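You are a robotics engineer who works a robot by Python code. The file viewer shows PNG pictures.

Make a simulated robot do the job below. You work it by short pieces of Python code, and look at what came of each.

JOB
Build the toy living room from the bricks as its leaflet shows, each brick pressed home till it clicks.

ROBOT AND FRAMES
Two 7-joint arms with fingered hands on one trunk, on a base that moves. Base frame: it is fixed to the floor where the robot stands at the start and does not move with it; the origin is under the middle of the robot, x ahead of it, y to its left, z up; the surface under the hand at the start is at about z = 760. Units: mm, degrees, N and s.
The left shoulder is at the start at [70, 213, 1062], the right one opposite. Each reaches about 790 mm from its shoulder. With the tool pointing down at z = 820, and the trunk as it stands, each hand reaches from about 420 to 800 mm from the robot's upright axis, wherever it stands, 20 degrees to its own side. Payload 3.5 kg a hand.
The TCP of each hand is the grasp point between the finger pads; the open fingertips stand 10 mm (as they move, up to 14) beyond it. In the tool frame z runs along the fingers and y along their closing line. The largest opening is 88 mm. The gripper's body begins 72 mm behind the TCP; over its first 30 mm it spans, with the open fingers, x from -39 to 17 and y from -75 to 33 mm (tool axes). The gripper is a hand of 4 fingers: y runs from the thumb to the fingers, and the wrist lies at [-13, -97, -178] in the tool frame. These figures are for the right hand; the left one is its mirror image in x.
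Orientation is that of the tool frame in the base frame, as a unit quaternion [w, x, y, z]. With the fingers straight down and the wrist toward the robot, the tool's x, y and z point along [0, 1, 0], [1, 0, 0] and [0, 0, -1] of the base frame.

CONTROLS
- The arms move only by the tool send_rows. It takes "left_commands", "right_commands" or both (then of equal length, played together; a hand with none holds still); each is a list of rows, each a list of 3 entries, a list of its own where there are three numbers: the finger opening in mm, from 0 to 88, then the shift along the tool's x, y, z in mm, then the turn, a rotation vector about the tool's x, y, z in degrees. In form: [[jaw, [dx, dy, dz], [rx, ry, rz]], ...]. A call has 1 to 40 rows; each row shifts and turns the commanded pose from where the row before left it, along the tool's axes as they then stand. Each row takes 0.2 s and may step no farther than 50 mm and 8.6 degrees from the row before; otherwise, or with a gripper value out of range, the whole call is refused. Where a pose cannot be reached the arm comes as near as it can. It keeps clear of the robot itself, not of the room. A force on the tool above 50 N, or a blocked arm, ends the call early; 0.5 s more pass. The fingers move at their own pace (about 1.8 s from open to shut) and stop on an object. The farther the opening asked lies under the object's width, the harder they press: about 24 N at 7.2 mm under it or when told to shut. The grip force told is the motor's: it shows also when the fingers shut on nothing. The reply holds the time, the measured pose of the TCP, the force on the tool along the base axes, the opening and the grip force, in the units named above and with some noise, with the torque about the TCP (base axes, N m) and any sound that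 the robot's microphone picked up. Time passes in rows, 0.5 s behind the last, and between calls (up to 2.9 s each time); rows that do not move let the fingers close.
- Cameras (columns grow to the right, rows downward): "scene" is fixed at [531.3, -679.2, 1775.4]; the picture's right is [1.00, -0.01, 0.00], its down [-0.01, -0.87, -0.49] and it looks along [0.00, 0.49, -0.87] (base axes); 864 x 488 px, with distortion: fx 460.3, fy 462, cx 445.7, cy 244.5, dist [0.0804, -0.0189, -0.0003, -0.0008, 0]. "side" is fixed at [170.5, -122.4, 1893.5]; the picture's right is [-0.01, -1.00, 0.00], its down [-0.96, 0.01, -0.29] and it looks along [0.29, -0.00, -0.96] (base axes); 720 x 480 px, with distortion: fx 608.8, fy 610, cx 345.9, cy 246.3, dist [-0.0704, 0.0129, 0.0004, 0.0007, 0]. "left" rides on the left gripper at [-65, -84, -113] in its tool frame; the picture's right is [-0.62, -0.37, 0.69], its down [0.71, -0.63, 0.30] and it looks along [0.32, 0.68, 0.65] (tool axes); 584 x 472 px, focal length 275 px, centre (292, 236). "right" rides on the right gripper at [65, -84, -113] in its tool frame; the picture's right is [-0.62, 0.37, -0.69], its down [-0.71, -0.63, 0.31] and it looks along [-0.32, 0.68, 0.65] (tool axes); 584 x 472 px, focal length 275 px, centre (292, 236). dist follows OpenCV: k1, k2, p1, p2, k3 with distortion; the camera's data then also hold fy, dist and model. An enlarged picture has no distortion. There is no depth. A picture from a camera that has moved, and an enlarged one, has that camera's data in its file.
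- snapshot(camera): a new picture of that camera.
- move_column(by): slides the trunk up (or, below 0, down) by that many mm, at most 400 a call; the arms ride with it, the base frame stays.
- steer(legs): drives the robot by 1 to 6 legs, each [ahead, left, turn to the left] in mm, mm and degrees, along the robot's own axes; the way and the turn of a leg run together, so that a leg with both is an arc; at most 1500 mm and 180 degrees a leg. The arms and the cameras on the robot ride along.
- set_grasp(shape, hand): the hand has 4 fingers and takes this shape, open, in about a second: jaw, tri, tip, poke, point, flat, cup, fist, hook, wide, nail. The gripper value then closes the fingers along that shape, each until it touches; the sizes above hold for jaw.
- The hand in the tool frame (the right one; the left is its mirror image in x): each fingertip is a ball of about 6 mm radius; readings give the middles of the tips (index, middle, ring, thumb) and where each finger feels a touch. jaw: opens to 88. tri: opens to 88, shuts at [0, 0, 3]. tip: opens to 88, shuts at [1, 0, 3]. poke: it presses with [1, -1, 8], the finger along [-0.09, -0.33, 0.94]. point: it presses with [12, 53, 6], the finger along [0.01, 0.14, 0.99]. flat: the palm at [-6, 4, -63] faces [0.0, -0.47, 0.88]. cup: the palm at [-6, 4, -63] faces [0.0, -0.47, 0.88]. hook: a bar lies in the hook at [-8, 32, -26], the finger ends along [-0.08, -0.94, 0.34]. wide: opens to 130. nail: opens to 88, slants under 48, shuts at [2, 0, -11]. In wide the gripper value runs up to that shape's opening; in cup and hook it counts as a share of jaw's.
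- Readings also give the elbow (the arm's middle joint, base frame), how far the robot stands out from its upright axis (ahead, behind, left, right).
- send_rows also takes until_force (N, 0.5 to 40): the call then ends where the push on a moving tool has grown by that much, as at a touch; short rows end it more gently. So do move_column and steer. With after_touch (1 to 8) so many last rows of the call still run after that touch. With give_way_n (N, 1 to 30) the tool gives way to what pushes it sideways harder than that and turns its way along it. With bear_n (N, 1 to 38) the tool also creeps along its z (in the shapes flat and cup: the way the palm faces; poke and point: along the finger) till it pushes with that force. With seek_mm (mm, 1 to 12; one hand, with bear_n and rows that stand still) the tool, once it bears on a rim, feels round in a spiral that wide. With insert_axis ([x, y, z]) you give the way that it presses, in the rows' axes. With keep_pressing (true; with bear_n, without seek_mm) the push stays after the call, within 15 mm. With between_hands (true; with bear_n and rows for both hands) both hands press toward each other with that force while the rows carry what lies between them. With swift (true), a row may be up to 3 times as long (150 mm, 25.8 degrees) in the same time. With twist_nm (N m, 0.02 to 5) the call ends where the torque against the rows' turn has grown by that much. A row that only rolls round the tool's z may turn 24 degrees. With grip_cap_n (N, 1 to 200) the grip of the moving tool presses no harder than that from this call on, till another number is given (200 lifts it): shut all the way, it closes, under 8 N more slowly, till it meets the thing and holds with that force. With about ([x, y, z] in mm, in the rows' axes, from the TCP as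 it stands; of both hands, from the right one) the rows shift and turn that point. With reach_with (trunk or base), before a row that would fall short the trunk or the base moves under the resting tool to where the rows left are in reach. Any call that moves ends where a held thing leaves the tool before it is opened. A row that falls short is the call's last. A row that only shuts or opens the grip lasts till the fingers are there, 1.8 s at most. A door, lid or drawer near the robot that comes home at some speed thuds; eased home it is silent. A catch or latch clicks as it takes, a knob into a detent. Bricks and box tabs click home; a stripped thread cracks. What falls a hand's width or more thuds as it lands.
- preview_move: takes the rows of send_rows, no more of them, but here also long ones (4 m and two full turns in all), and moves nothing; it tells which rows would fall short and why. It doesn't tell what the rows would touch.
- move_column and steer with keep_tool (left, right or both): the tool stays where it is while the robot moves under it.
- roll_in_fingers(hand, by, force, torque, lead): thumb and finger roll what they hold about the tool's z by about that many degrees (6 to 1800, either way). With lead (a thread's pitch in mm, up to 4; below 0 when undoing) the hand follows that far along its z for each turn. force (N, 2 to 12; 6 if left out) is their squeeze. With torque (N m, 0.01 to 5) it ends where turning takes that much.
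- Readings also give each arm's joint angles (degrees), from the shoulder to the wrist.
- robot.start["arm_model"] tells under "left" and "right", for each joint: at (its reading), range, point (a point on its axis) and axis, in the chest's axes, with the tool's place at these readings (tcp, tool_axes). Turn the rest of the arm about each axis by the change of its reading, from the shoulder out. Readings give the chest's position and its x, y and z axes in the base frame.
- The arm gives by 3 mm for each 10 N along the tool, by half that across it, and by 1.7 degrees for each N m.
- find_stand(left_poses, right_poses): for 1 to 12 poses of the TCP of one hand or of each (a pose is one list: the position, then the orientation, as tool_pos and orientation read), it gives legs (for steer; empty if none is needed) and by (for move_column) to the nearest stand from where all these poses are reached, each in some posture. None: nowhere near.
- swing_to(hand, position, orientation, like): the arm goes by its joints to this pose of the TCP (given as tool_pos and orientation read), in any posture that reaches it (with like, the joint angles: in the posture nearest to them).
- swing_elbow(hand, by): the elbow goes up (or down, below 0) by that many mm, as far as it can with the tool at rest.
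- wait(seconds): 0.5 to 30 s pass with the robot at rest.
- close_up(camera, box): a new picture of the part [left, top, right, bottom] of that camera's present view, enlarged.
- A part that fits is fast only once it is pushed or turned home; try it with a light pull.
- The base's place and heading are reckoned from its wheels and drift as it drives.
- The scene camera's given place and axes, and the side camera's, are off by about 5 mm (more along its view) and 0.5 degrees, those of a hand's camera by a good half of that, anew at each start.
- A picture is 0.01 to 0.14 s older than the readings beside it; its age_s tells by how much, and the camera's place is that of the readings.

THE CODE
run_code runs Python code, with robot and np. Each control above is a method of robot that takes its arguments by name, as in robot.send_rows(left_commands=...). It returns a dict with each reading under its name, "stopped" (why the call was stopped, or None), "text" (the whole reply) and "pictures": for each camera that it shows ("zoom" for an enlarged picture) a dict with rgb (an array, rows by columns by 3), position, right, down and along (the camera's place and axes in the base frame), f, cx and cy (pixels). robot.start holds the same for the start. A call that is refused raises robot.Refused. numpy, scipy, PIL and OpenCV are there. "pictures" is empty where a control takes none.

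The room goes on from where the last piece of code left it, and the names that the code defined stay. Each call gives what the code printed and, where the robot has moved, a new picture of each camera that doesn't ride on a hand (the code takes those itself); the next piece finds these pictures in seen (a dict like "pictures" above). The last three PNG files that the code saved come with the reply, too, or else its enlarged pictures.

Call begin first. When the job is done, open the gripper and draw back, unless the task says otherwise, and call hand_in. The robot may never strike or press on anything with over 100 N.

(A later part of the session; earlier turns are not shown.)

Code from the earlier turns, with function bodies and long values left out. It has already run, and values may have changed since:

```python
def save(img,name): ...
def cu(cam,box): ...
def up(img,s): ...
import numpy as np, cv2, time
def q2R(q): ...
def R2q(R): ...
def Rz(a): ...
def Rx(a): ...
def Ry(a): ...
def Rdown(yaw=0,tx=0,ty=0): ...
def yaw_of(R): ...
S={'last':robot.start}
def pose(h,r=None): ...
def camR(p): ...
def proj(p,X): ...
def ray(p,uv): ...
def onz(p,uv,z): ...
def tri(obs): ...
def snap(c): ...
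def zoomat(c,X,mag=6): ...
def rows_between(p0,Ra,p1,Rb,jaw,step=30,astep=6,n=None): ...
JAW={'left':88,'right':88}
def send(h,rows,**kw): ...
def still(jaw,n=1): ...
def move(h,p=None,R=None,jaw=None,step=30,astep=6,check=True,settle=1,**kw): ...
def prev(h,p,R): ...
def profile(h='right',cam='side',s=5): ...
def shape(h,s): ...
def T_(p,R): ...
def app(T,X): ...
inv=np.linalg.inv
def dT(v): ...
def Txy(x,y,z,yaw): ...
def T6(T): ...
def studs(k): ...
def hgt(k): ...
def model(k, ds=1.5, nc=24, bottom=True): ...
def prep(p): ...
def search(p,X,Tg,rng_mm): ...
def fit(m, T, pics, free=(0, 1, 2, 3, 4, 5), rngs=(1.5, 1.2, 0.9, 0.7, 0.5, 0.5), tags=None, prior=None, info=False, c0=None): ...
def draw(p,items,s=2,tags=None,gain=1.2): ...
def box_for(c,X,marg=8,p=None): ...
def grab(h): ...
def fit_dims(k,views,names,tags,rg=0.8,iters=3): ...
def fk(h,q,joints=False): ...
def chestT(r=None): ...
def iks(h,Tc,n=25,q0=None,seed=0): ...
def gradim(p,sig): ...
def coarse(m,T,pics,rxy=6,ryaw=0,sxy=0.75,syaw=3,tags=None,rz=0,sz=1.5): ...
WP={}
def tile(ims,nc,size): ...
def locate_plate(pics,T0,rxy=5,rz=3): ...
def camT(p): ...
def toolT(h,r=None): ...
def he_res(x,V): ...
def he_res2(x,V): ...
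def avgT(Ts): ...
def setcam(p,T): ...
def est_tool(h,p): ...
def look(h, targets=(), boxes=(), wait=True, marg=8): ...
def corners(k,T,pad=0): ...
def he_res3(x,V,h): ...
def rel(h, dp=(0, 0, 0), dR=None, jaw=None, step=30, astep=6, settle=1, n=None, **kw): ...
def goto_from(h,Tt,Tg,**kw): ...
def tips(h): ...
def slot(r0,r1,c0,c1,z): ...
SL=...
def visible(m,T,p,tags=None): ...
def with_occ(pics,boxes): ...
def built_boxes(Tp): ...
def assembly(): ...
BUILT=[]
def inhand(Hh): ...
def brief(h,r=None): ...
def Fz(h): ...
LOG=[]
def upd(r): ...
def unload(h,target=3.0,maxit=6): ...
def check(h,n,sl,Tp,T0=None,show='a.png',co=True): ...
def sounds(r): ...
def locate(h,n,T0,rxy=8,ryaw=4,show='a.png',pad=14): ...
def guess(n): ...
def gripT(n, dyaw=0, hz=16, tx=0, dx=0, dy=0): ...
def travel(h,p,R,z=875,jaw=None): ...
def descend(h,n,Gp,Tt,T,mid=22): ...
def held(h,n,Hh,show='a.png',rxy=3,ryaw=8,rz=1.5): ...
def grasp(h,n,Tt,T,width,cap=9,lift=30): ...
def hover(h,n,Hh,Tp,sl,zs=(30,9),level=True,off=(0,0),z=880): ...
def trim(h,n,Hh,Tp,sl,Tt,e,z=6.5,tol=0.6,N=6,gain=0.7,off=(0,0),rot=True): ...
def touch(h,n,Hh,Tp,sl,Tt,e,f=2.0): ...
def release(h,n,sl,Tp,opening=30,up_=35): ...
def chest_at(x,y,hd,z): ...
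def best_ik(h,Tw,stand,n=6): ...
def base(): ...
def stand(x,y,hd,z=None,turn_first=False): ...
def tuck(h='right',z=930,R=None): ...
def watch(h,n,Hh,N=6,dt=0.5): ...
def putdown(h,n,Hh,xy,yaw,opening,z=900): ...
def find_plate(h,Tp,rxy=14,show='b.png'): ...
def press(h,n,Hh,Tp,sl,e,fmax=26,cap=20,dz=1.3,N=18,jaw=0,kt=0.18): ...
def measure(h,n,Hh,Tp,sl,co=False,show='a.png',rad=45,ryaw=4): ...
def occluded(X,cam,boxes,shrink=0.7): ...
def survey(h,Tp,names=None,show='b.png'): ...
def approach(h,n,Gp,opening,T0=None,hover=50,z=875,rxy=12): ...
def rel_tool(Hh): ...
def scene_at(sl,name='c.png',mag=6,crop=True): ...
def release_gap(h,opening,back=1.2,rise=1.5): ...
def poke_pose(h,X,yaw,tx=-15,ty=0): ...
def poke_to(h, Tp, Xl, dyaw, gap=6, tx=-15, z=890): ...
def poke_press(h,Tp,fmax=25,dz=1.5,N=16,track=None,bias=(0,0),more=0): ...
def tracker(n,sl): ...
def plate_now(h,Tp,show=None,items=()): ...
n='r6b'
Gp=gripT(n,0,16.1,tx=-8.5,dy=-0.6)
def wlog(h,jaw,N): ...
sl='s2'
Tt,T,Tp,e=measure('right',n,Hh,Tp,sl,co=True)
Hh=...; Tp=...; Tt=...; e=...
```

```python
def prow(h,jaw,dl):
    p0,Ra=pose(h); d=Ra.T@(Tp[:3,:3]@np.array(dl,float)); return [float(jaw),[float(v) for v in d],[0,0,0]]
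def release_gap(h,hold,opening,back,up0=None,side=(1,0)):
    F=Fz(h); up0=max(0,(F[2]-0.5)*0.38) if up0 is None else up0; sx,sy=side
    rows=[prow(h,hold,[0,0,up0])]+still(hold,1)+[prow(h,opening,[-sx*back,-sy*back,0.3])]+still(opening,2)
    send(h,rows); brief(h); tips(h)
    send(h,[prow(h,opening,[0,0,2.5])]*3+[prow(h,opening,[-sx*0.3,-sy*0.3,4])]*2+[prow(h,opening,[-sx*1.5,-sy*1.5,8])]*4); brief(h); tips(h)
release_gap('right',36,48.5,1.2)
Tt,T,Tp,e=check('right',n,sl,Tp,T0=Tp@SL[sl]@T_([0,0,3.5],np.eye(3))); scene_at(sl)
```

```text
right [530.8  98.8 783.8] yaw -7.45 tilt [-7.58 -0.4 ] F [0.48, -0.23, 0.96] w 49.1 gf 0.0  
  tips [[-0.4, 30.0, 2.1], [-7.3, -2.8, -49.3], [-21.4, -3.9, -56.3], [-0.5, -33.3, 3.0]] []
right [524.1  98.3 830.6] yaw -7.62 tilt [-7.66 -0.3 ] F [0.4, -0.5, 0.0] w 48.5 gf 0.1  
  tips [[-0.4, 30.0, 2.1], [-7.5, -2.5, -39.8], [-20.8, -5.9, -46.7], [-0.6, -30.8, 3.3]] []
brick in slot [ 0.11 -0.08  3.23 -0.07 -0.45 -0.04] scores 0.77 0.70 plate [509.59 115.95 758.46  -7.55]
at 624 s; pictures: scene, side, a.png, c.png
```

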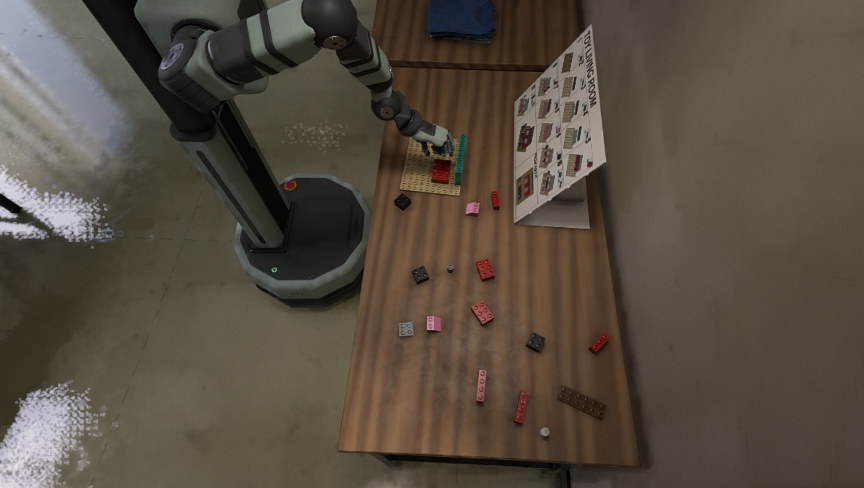

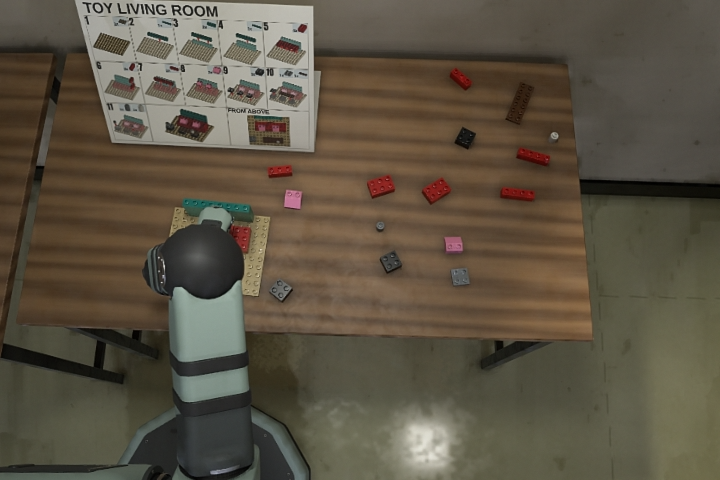

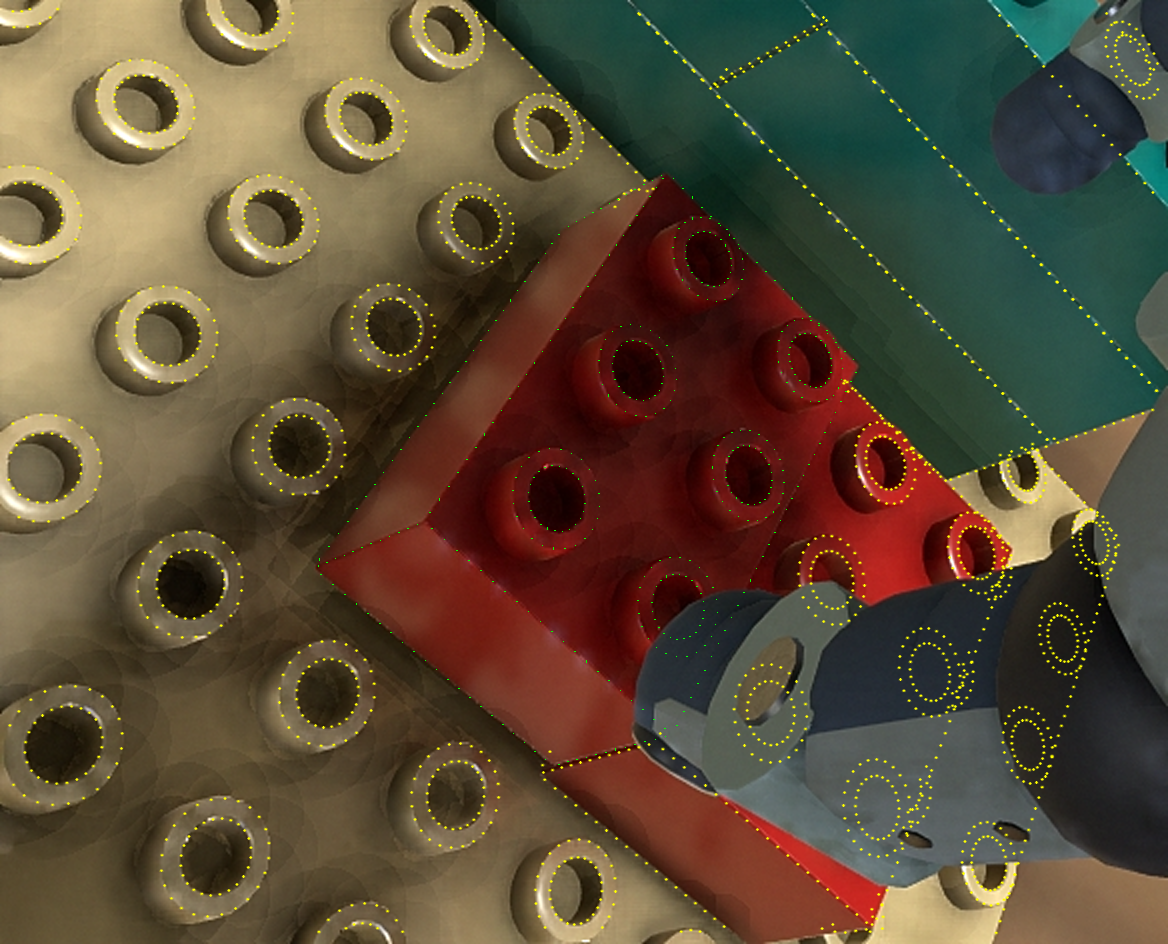

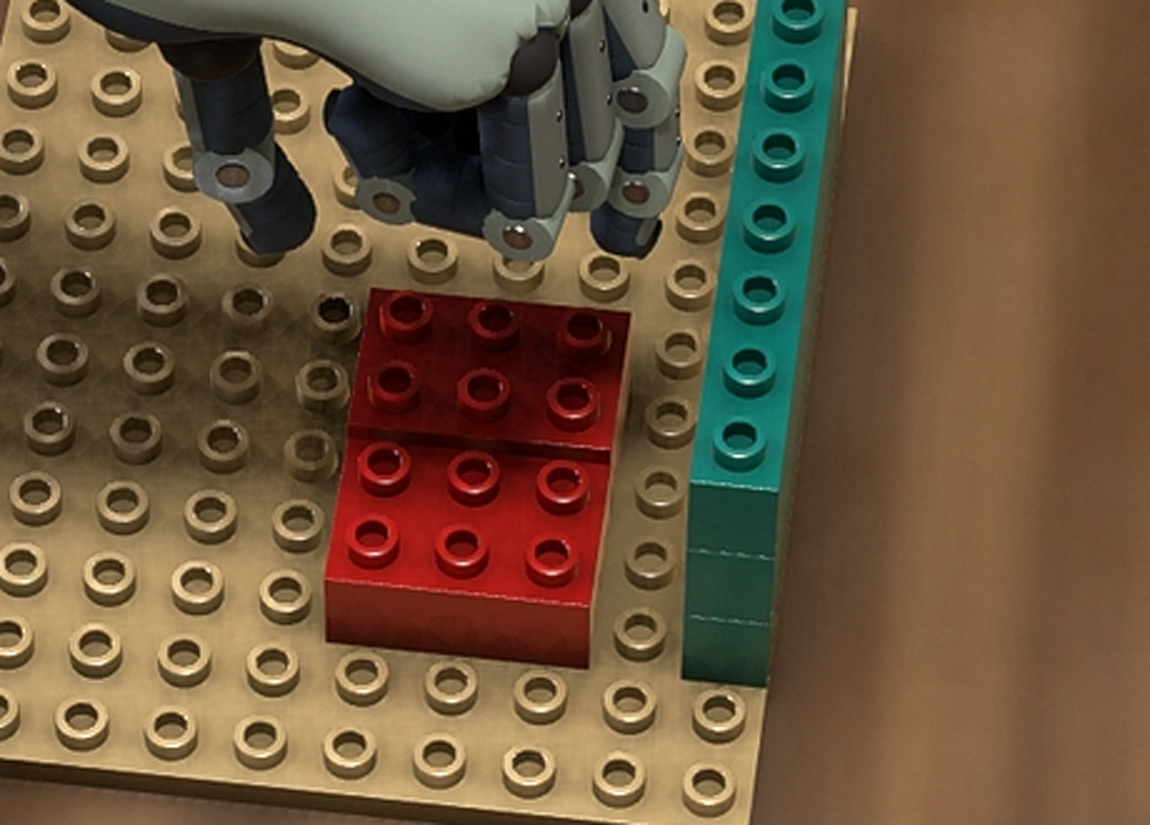

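```python
def poke_to(h,Tp,Xl,dyaw,gap=6,tx=-20,ty=5,z=880):
    Xl=np.array(Xl,float); yaw=T6(Tp)[5]+dyaw
    tg=poke_pose(h,app(Tp,Xl+[0,0,5.2+gap+12]),yaw,tx,ty); travel(h,tg[:3,3],tg[:3,:3],z=z)
    for i in range(5):
        Tt,Tp,tip=plate_now(h,Tp,show='a.png'); d=Xl+[0,0,5.2+gap]-tip
        if np.abs(d[:2]).max()<0.8 and abs(d[2])<1.5: break
        rel(h,Tp[:3,:3]@(d*(1 if i==0 else 0.7)),step=4,settle=2)
    return Tp
def poke_push(h,Tp,first=11,more=3,fmax=27,N=5,track=None):
    n0=len(LOG)
    r=rel(h,[0,0,-14],step=0.7,until_force=2.5,settle=0); brief(h); tips(h); assert r['stopped']
    for i in range(N):
        rel(h,[0,0,-(first if i==0 else more)],step=2,settle=3); brief(h); tips(h)
        if len(LOG)>n0 or Fz(h)[2]>fmax: break
    if len(LOG)==n0: upd(robot.wait(seconds=0.5))
    rel(h,[0,0,50],step=25); brief(h)
    Tt,Tp,tip=plate_now(h,Tp,show='a.png')
    if track: track(Tp)
    return Tp,[l[1] for l in LOG[n0:]]
BUILT.append((n,sl))
rel('right',[-10,0,25]); shape('right','poke'); JAW['right']=0; upd(robot.wait(seconds=1))
Tp=poke_to('right',Tp,app(SL[sl],[0,0,19.2+4+3.3]),0,gap=3,z=850); scene_at(sl)
Tp,snd=poke_push('right',Tp,track=tracker(n,sl)); print(snd)
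```

```text
plate [509.93 115.25 759.46  -7.54] 0.81 index tip in plate [ 21.85 -16.27  51.36]
plate [509.11 115.32 758.86  -7.55] 0.82 index tip in plate [ 24.85 -15.74  41.47]
plate [509.13 115.34 758.9   -7.54] 0.81 index tip in plate [ 24.84 -15.76  41.48]
plate [508.79 115.21 759.06  -7.5 ] 0.80 index tip in plate [ 24.85 -16.01  40.87]
plate [509.72 115.22 759.91  -7.51] 0.80 index tip in plate [ 23.86 -16.41  40.24]
right [529.1  94.9 798.3] yaw -7.88 tilt [-19.99   4.89] F [0.2, 0.3, 1.2] w 0.2 gf 0.0 STOP: stopped in row 9 (right hand): the force on the tool changed by as much as was asked; the  
  tips [[1.6, -0.7, 2.8], [-7.8, -2.9, -40.2], [-20.9, -6.4, -46.0], [5.3, -2.0, -33.7]] ['right_touch: [[0.3, -0.8, 6.3], -, -, -]']
right [529.3  94.3 793.4] yaw -8.12 tilt [-20.72   5.07] F [0.59, 0.3, 12.58] w 0.2 gf 0.0  
  tips [[2.1, -1.0, 1.9], [-7.8, -2.9, -40.2], [-20.9, -6.4, -46.0], [5.5, -2.5, -34.4]] ['right_touch: [[1.8, 0.2, 4.4], -, -, -]']
  ** t=640.0 ['heard: click']
right [529.8  94.4 792.4] yaw -7.97 tilt [-20.8    5.12] F [-1.36, -0.27, 16.17] w 0.2 gf 0.1  ['heard: click']
  tips [[2.1, -1.0, 1.9], [-7.8, -2.9, -40.2], [-20.9, -6.4, -46.0], [5.5, -2.5, -34.4]] ['right_touch: [[1.8, -0.2, 3.7], -, -, -]']
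right [530.8  94.5 833.9] yaw -7.95 tilt [-20.18   4.75] F [0.1, 0.3, -0.1] w 0.2 gf 0.0  
plate [509.54 114.35 759.45  -7.62] 0.84 index tip in plate [ 25.08 -15.96  71.16]
       s2 [ 0.11 -0.03 -0.04 -0.05  0.07  0.  ] 0.81
[['heard: click']]
at 642 s; pictures: scene, side, c.png, a.png
```

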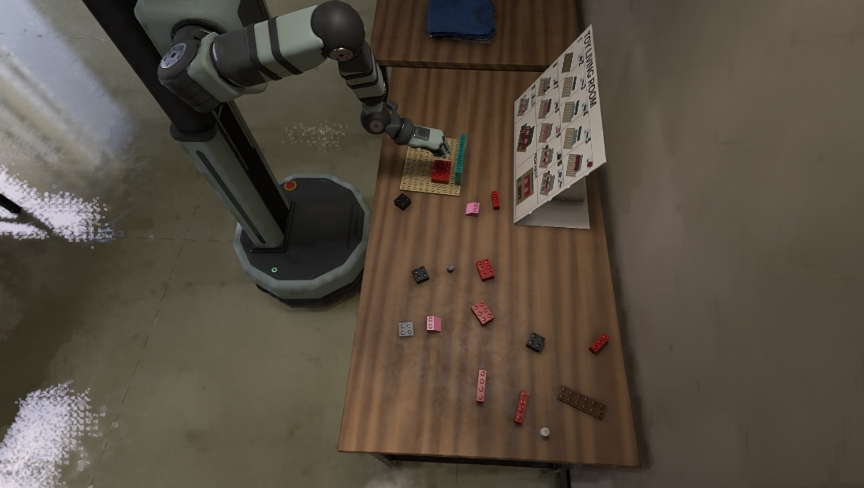

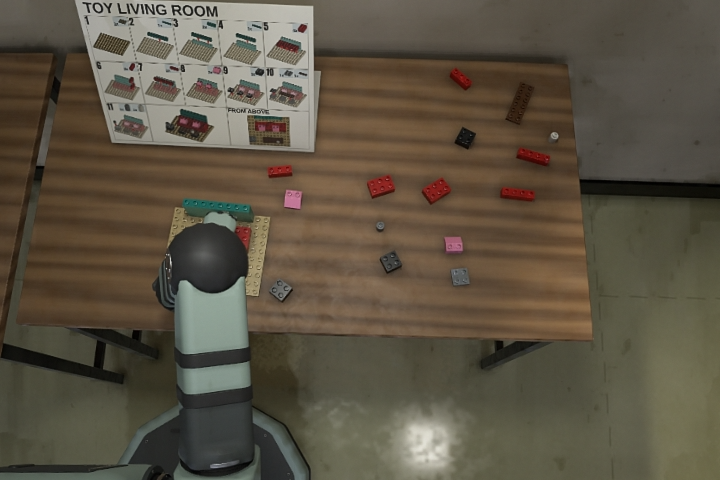

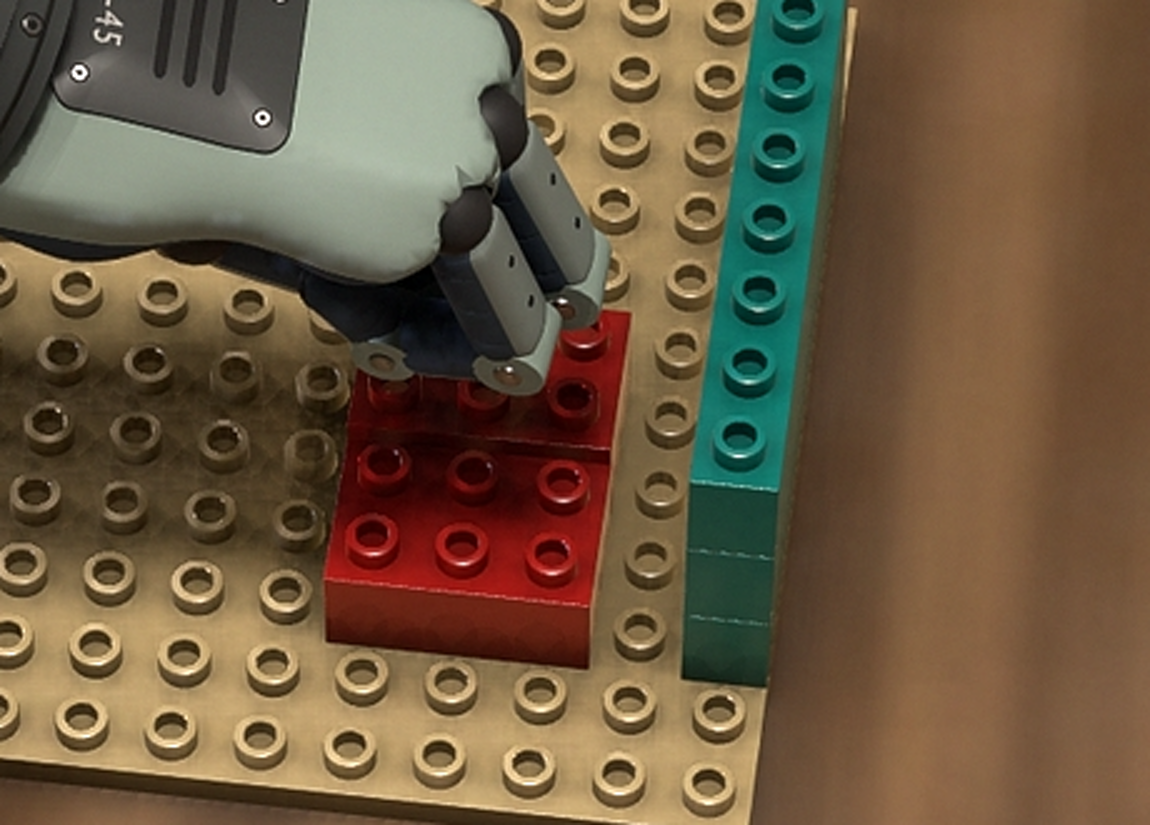

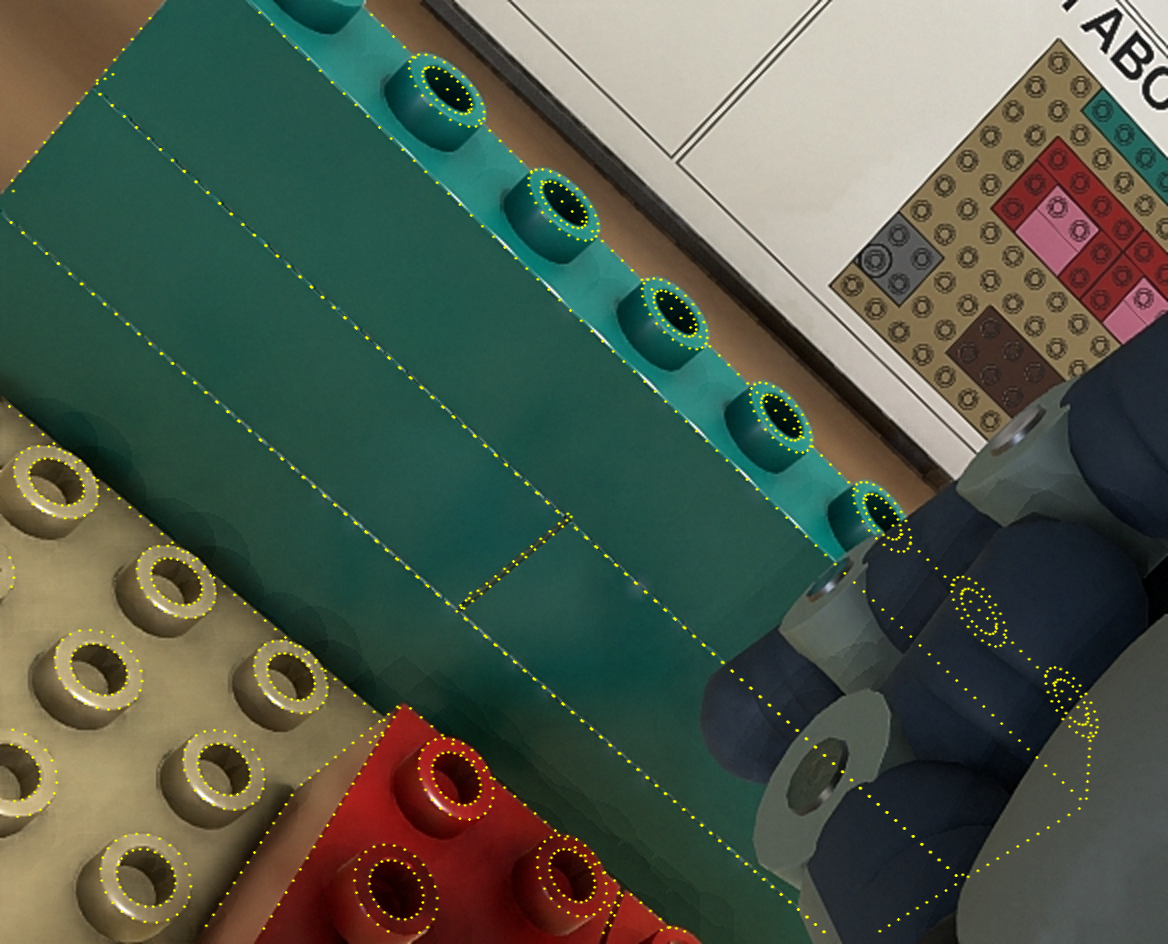

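```python
def fetch6(n,dy=0):
    shape('right','tip'); send('right',still(60,5))
    Gp=gripT(n,dy,16.1,tx=-8.5,dy=-0.6)
    Tt,T=approach('right',n,Gp,60,z=885,rxy=8)
    Tt,T=descend('right',n,Gp,Tt,T)
    Hh=grasp('right',n,Tt,T,48,cap=8); rel_tool(Hh); return Hh
rel('right',[-10,0,30])
n='r6c'; sl='s1'
Hh=fetch6(n)
Tt,Hh,Tp,e=hover('right',n,Hh,Tp,sl,zs=(55,28,10),off=(-5,4.5),z=890); rel_tool(Hh); print(S['last']['right_joint angles'])
Tt,Hh,Tp,e=trim('right',n,Hh,Tp,sl,Tt,e,gain=0.6,N=9,z=7,off=(-0.2,0.2))
```

```text
r6c at [ 633.48 -209.31  758.83    0.      0.    -73.  ] scores 0.42 0.75
offset from survey [ -1.91 -10.56] joints [95.2, 11.3, 12.8, 42.9, 52.6, -12.4, 27.9]
r6c at [ 633.34 -209.76  759.16    0.      0.    -73.  ] scores 0.40 0.70
right [ 631.9 -208.2  775.9] yaw -72.93 tilt [-8.47  0.  ] F [1.4, 0.5, 2.5] w 59.3 gf 0.1  
r6c at [ 633.07 -209.31  759.58    0.      0.    -72.97] scores 0.39 0.73
grip error (brick frame) [-0.59 -0.28 -0.48]
right [ 631.6 -208.5  775.8] yaw -72.81 tilt [-8.34 -0.1 ] F [0.24, 0.01, 1.2] w 42.1 gf 7.5  
  tips [[0.1, 25.2, 3.3], [-7.7, -1.9, -49.4], [-22.0, -4.7, -54.8], [-0.4, -31.0, 3.4]] ['right_touch: [[-0.3, 22.0, 3.1], -, -, [-0.3, -25.4, 3.2]]']
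held [ 632.21 -206.95  760.17   -0.06   -1.08  -72.98] score 0.70 tool in brick [ 1.66 -0.48 14.8 ]
right [ 633.4 -209.3  805.6] yaw -72.81 tilt [-8.47 -0.  ] F [0.5, 0.3, 0.4] w 42.1 gf 8.3  
held [ 633.09 -208.25  790.25   -0.23   -0.99  -72.88] score 0.72 tool in brick [ 1.44 -0.49 14.67]
tool in brick [ 1.44 -0.49 14.67] lean [-7.44  0.22 -0.02]
brick in slot [-4.54  3.67 53.06 -0.31 -0.24  0.06] scores 0.77 0.66 plate [509.66 115.04 758.99  -7.64]
right [530.1 132.7 809.3] yaw -7.82 tilt [-7.29  0.34] F [-1.0, -0.2, 0.9] w 41.1 gf 8.3  
brick in slot [-6.72  4.59 28.65  0.11 -0.08 -0.04] scores 0.75 0.62 plate [509.23 115.44 758.91  -7.64]
right [534.5 134.1 791.3] yaw -7.82 tilt [-7.29  0.34] F [-0.4, -0.3, -0.4] w 41.1 gf 8.3  
brick in slot [-4.66  5.84 10.94  0.41 -0.07 -0.58] scores 0.72 0.62 plate [509.87 115.86 758.65  -7.67]
tool in brick [ 1.41 -0.88 14.68] lean [-7.16 -0.08 -0.55]
[110.4, -2.8, 28.1, 103.1, 39.0, 33.9, 19.8]
brick in slot [-2.13  1.45  8.16 -0.17 -0.28  0.17] scores 0.69 0.62 plate [510.01 115.97 759.26  -7.65]
brick in slot [-0.99  0.39  7.52 -0.1  -0.34  0.12] scores 0.71 0.63 plate [510.37 115.44 758.85  -7.63]
brick in slot [-0.03  0.09  6.8  -0.4  -0.48  0.51] scores 0.72 0.62 plate [509.45 115.13 758.81  -7.7 ]
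at 674 s; pictures: scene, side, a.png
```

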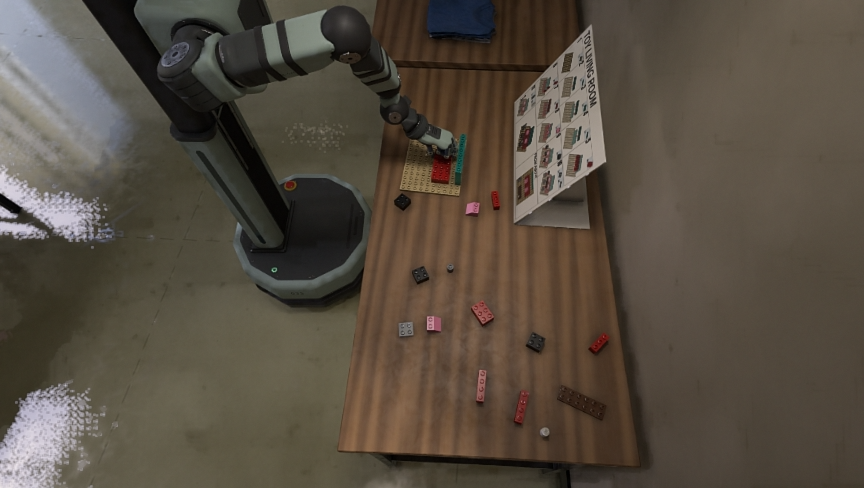

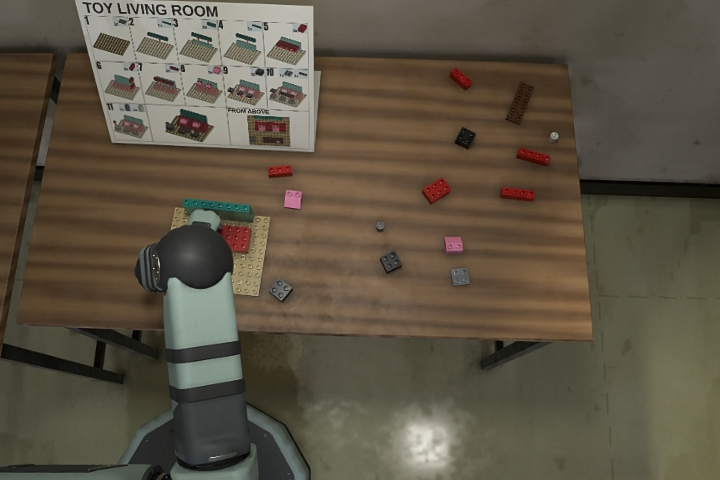

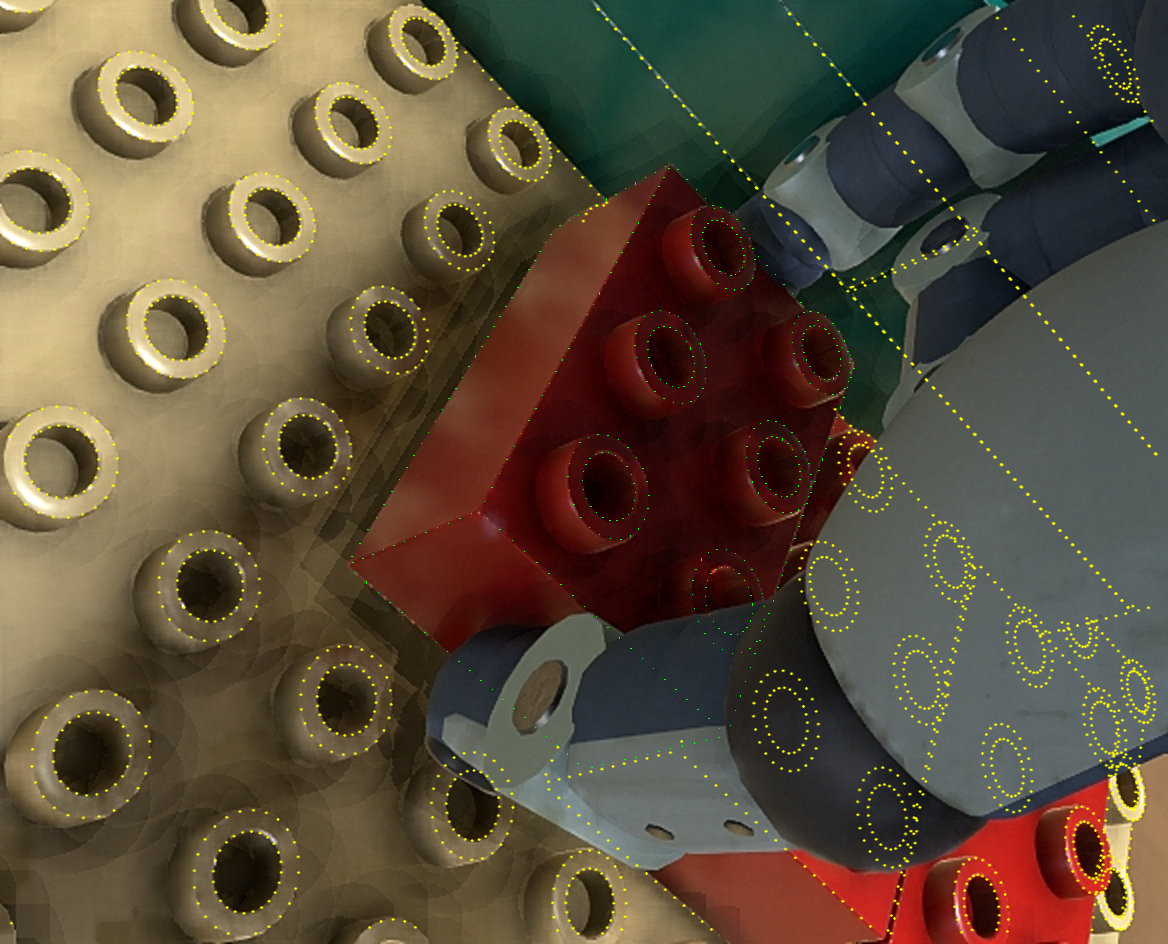

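```python
print(n, sl, BUILT); brief('right')
Tt,T,Tp,e=measure('right',n,Hh,Tp,sl,co=True); Hh=inv(Tt)@T
if np.abs(e[:2]).max()<0.7 and 5<e[2]<9:
    Tt,Hh,Tp,e=touch('right',n,Hh,Tp,sl,Tt,e); tips('right')
    if np.abs(e[:2]).max()<0.8:
        Tt,Hh,Tp,e,ok=press('right',n,Hh,Tp,sl,e,fmax=2.5,cap=8,dz=1.0,N=3,jaw=36); rel_tool(Hh); tips('right')
scene_at(sl)
```

```text
r6c s1 [('t8b', 'w1'), ('t4a', 'w2l'), ('t4b', 'w2r'), ('t8a', 'w3'), ('r6a', 's3'), ('r6b', 's2')]
right [536.8 127.8 787. ] yaw -7.82 tilt [-7.29  0.34] F [0.15, 0.04, -0.13] w 41.5 gf 7.8  
brick in slot [-0.16  0.78  6.87  0.3  -0.59 -0.59] scores 0.72 0.63 plate [509.48 115.13 758.81  -7.7 ]
at 675 s; pictures: scene, side, a.png, c.png
```

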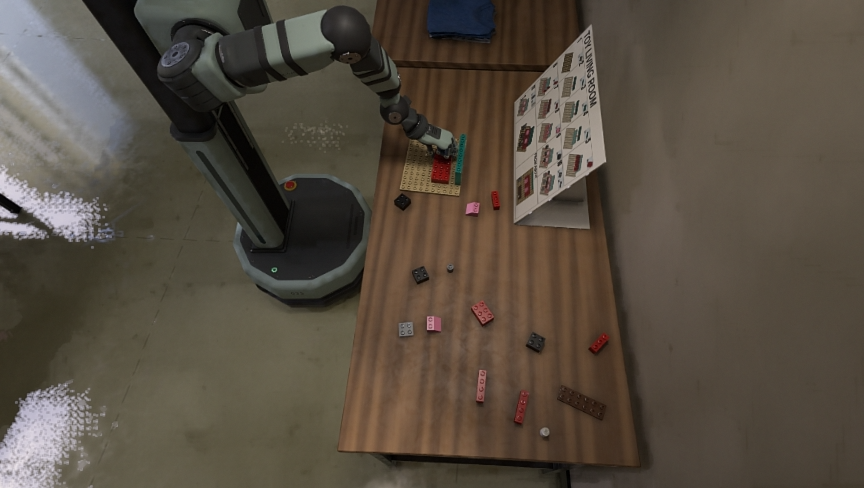

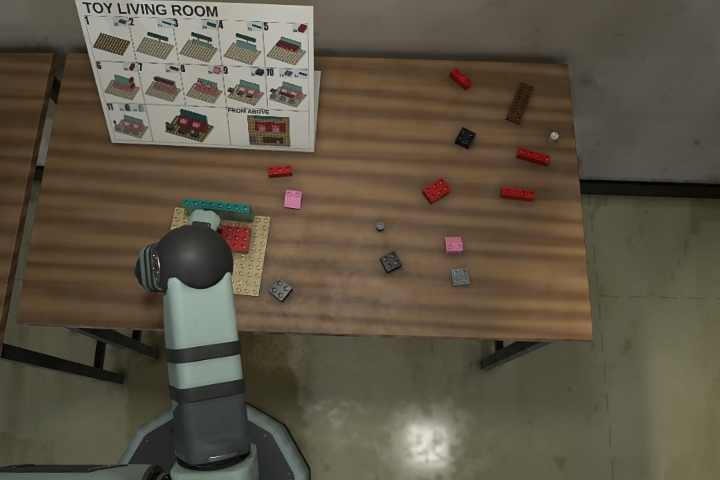

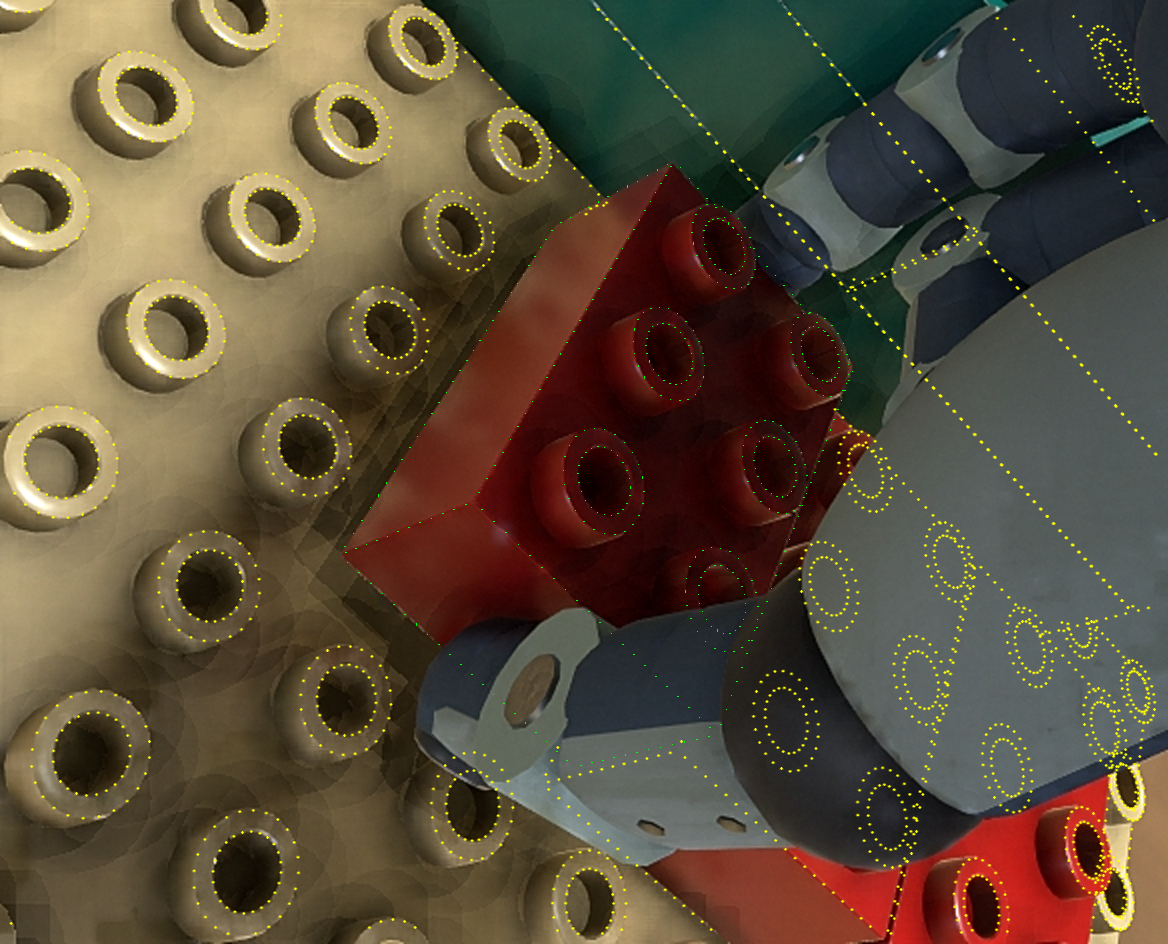

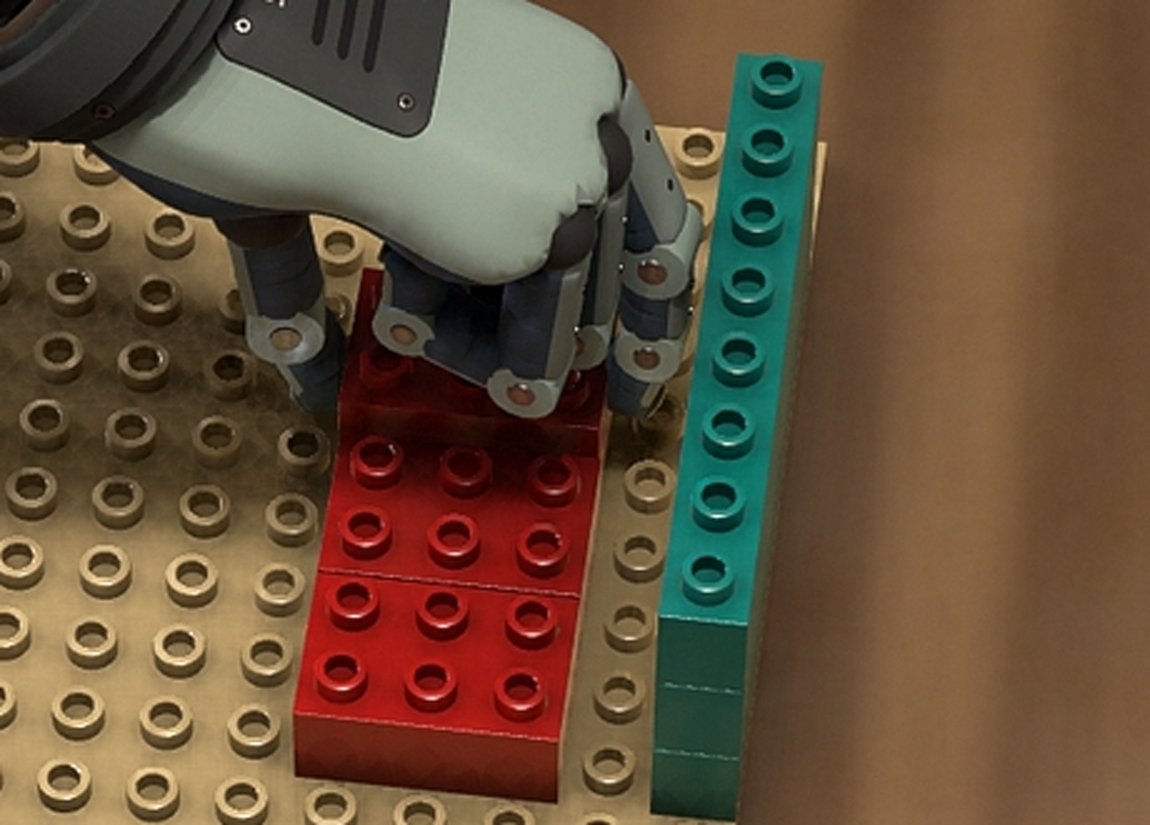

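```python
rel('right',Tp[:3,:3]@np.array([0,-0.5,-0.3]),settle=1)
Tt,T,Tp,e=measure('right',n,Hh,Tp,sl,co=True); Hh=inv(Tt)@T
Tt,Hh,Tp,e=touch('right',n,Hh,Tp,sl,Tt,e); tips('right')
if np.abs(e[:2]).max()<0.8:
    Tt,Hh,Tp,e,ok=press('right',n,Hh,Tp,sl,e,fmax=2.5,cap=8,dz=1.0,N=3,jaw=36); rel_tool(Hh); tips('right')
    if np.abs(e[:2]).max()<0.45 and e[2]<3.8 and abs(e[5])<0.6:
        release_gap('right',36,48.5,0.6+inv(Hh)[0,3])
        Tt,T,Tp,e=check('right',n,sl,Tp,T0=Tp@SL[sl]@T_([0,0,3.5],np.eye(3)))
```

```text
brick in slot [-0.21  0.84  6.85  0.31 -0.5  -0.7 ] scores 0.72 0.63 plate [509.44 115.13 758.82  -7.7 ]
right [535.9 126.8 783.8] yaw -7.82 tilt [-7.29  0.34] F [0.3, -0.1, -0.1] w 41.1 gf 8.2 STOP: stopped in row 10 (right hand): the force on the tool changed by as much as was asked; the 
brick in slot [ 0.22 -0.09  3.45  0.11 -0.24  0.  ] scores 0.72 0.62 plate [508.81 115.29 758.78  -7.56]
  tips [[0.1, 25.2, 3.3], [-7.7, -1.9, -49.4], [-21.0, -3.4, -55.4], [-0.2, -30.7, 2.5]] ['right_touch: [[0.5, 22.4, 3.1], -, -, [-0.5, -25.9, 3.0]]']
right [536.1 126.8 783.5] yaw -7.82 tilt [-7.29  0.34] F [-0.07, 0.66, 1.56] w 41.4 gf 7.9  
brick in slot [ 0.2  -0.08  3.44  0.19 -0.22  0.01] scores 0.74 0.62 plate [508.84 115.26 758.76  -7.56]
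tool in brick [ 1.64 -0.59 14.29] lean [-6.88  0.1   0.14]
  tips [[0.1, 25.2, 3.3], [-7.7, -1.9, -49.4], [-21.0, -3.4, -55.4], [-0.2, -30.7, 2.5]] ['right_touch: [[-0.1, 21.2, 3.4], -, -, [-0.9, -27.1, 3.8]]']
right [536.4 127.8 784.8] yaw -7.82 tilt [-7.29  0.34] F [0.35, 0.21, -0.22] w 48.7 gf 0.1  
  tips [[0.2, 28.8, 3.7], [-7.7, -1.9, -49.4], [-21.0, -3.4, -55.4], [0.3, -33.3, 2.5]] []
right [528.  128.4 831.9] yaw -7.82 tilt [-7.29  0.34] F [-0.6, 0.1, -0.9] w 48.6 gf 0.1  
  tips [[0.2, 30.6, 2.2], [-7.0, -3.2, -39.9], [-21.0, -6.0, -47.3], [0.6, -31.5, 2.8]] []
brick in slot [ 0.11 -0.08  3.41  0.29 -0.14 -0.08] scores 0.80 0.64 plate [508.69 115.17 759.25  -7.57]
at 685 s; pictures: scene, side, a.png
```

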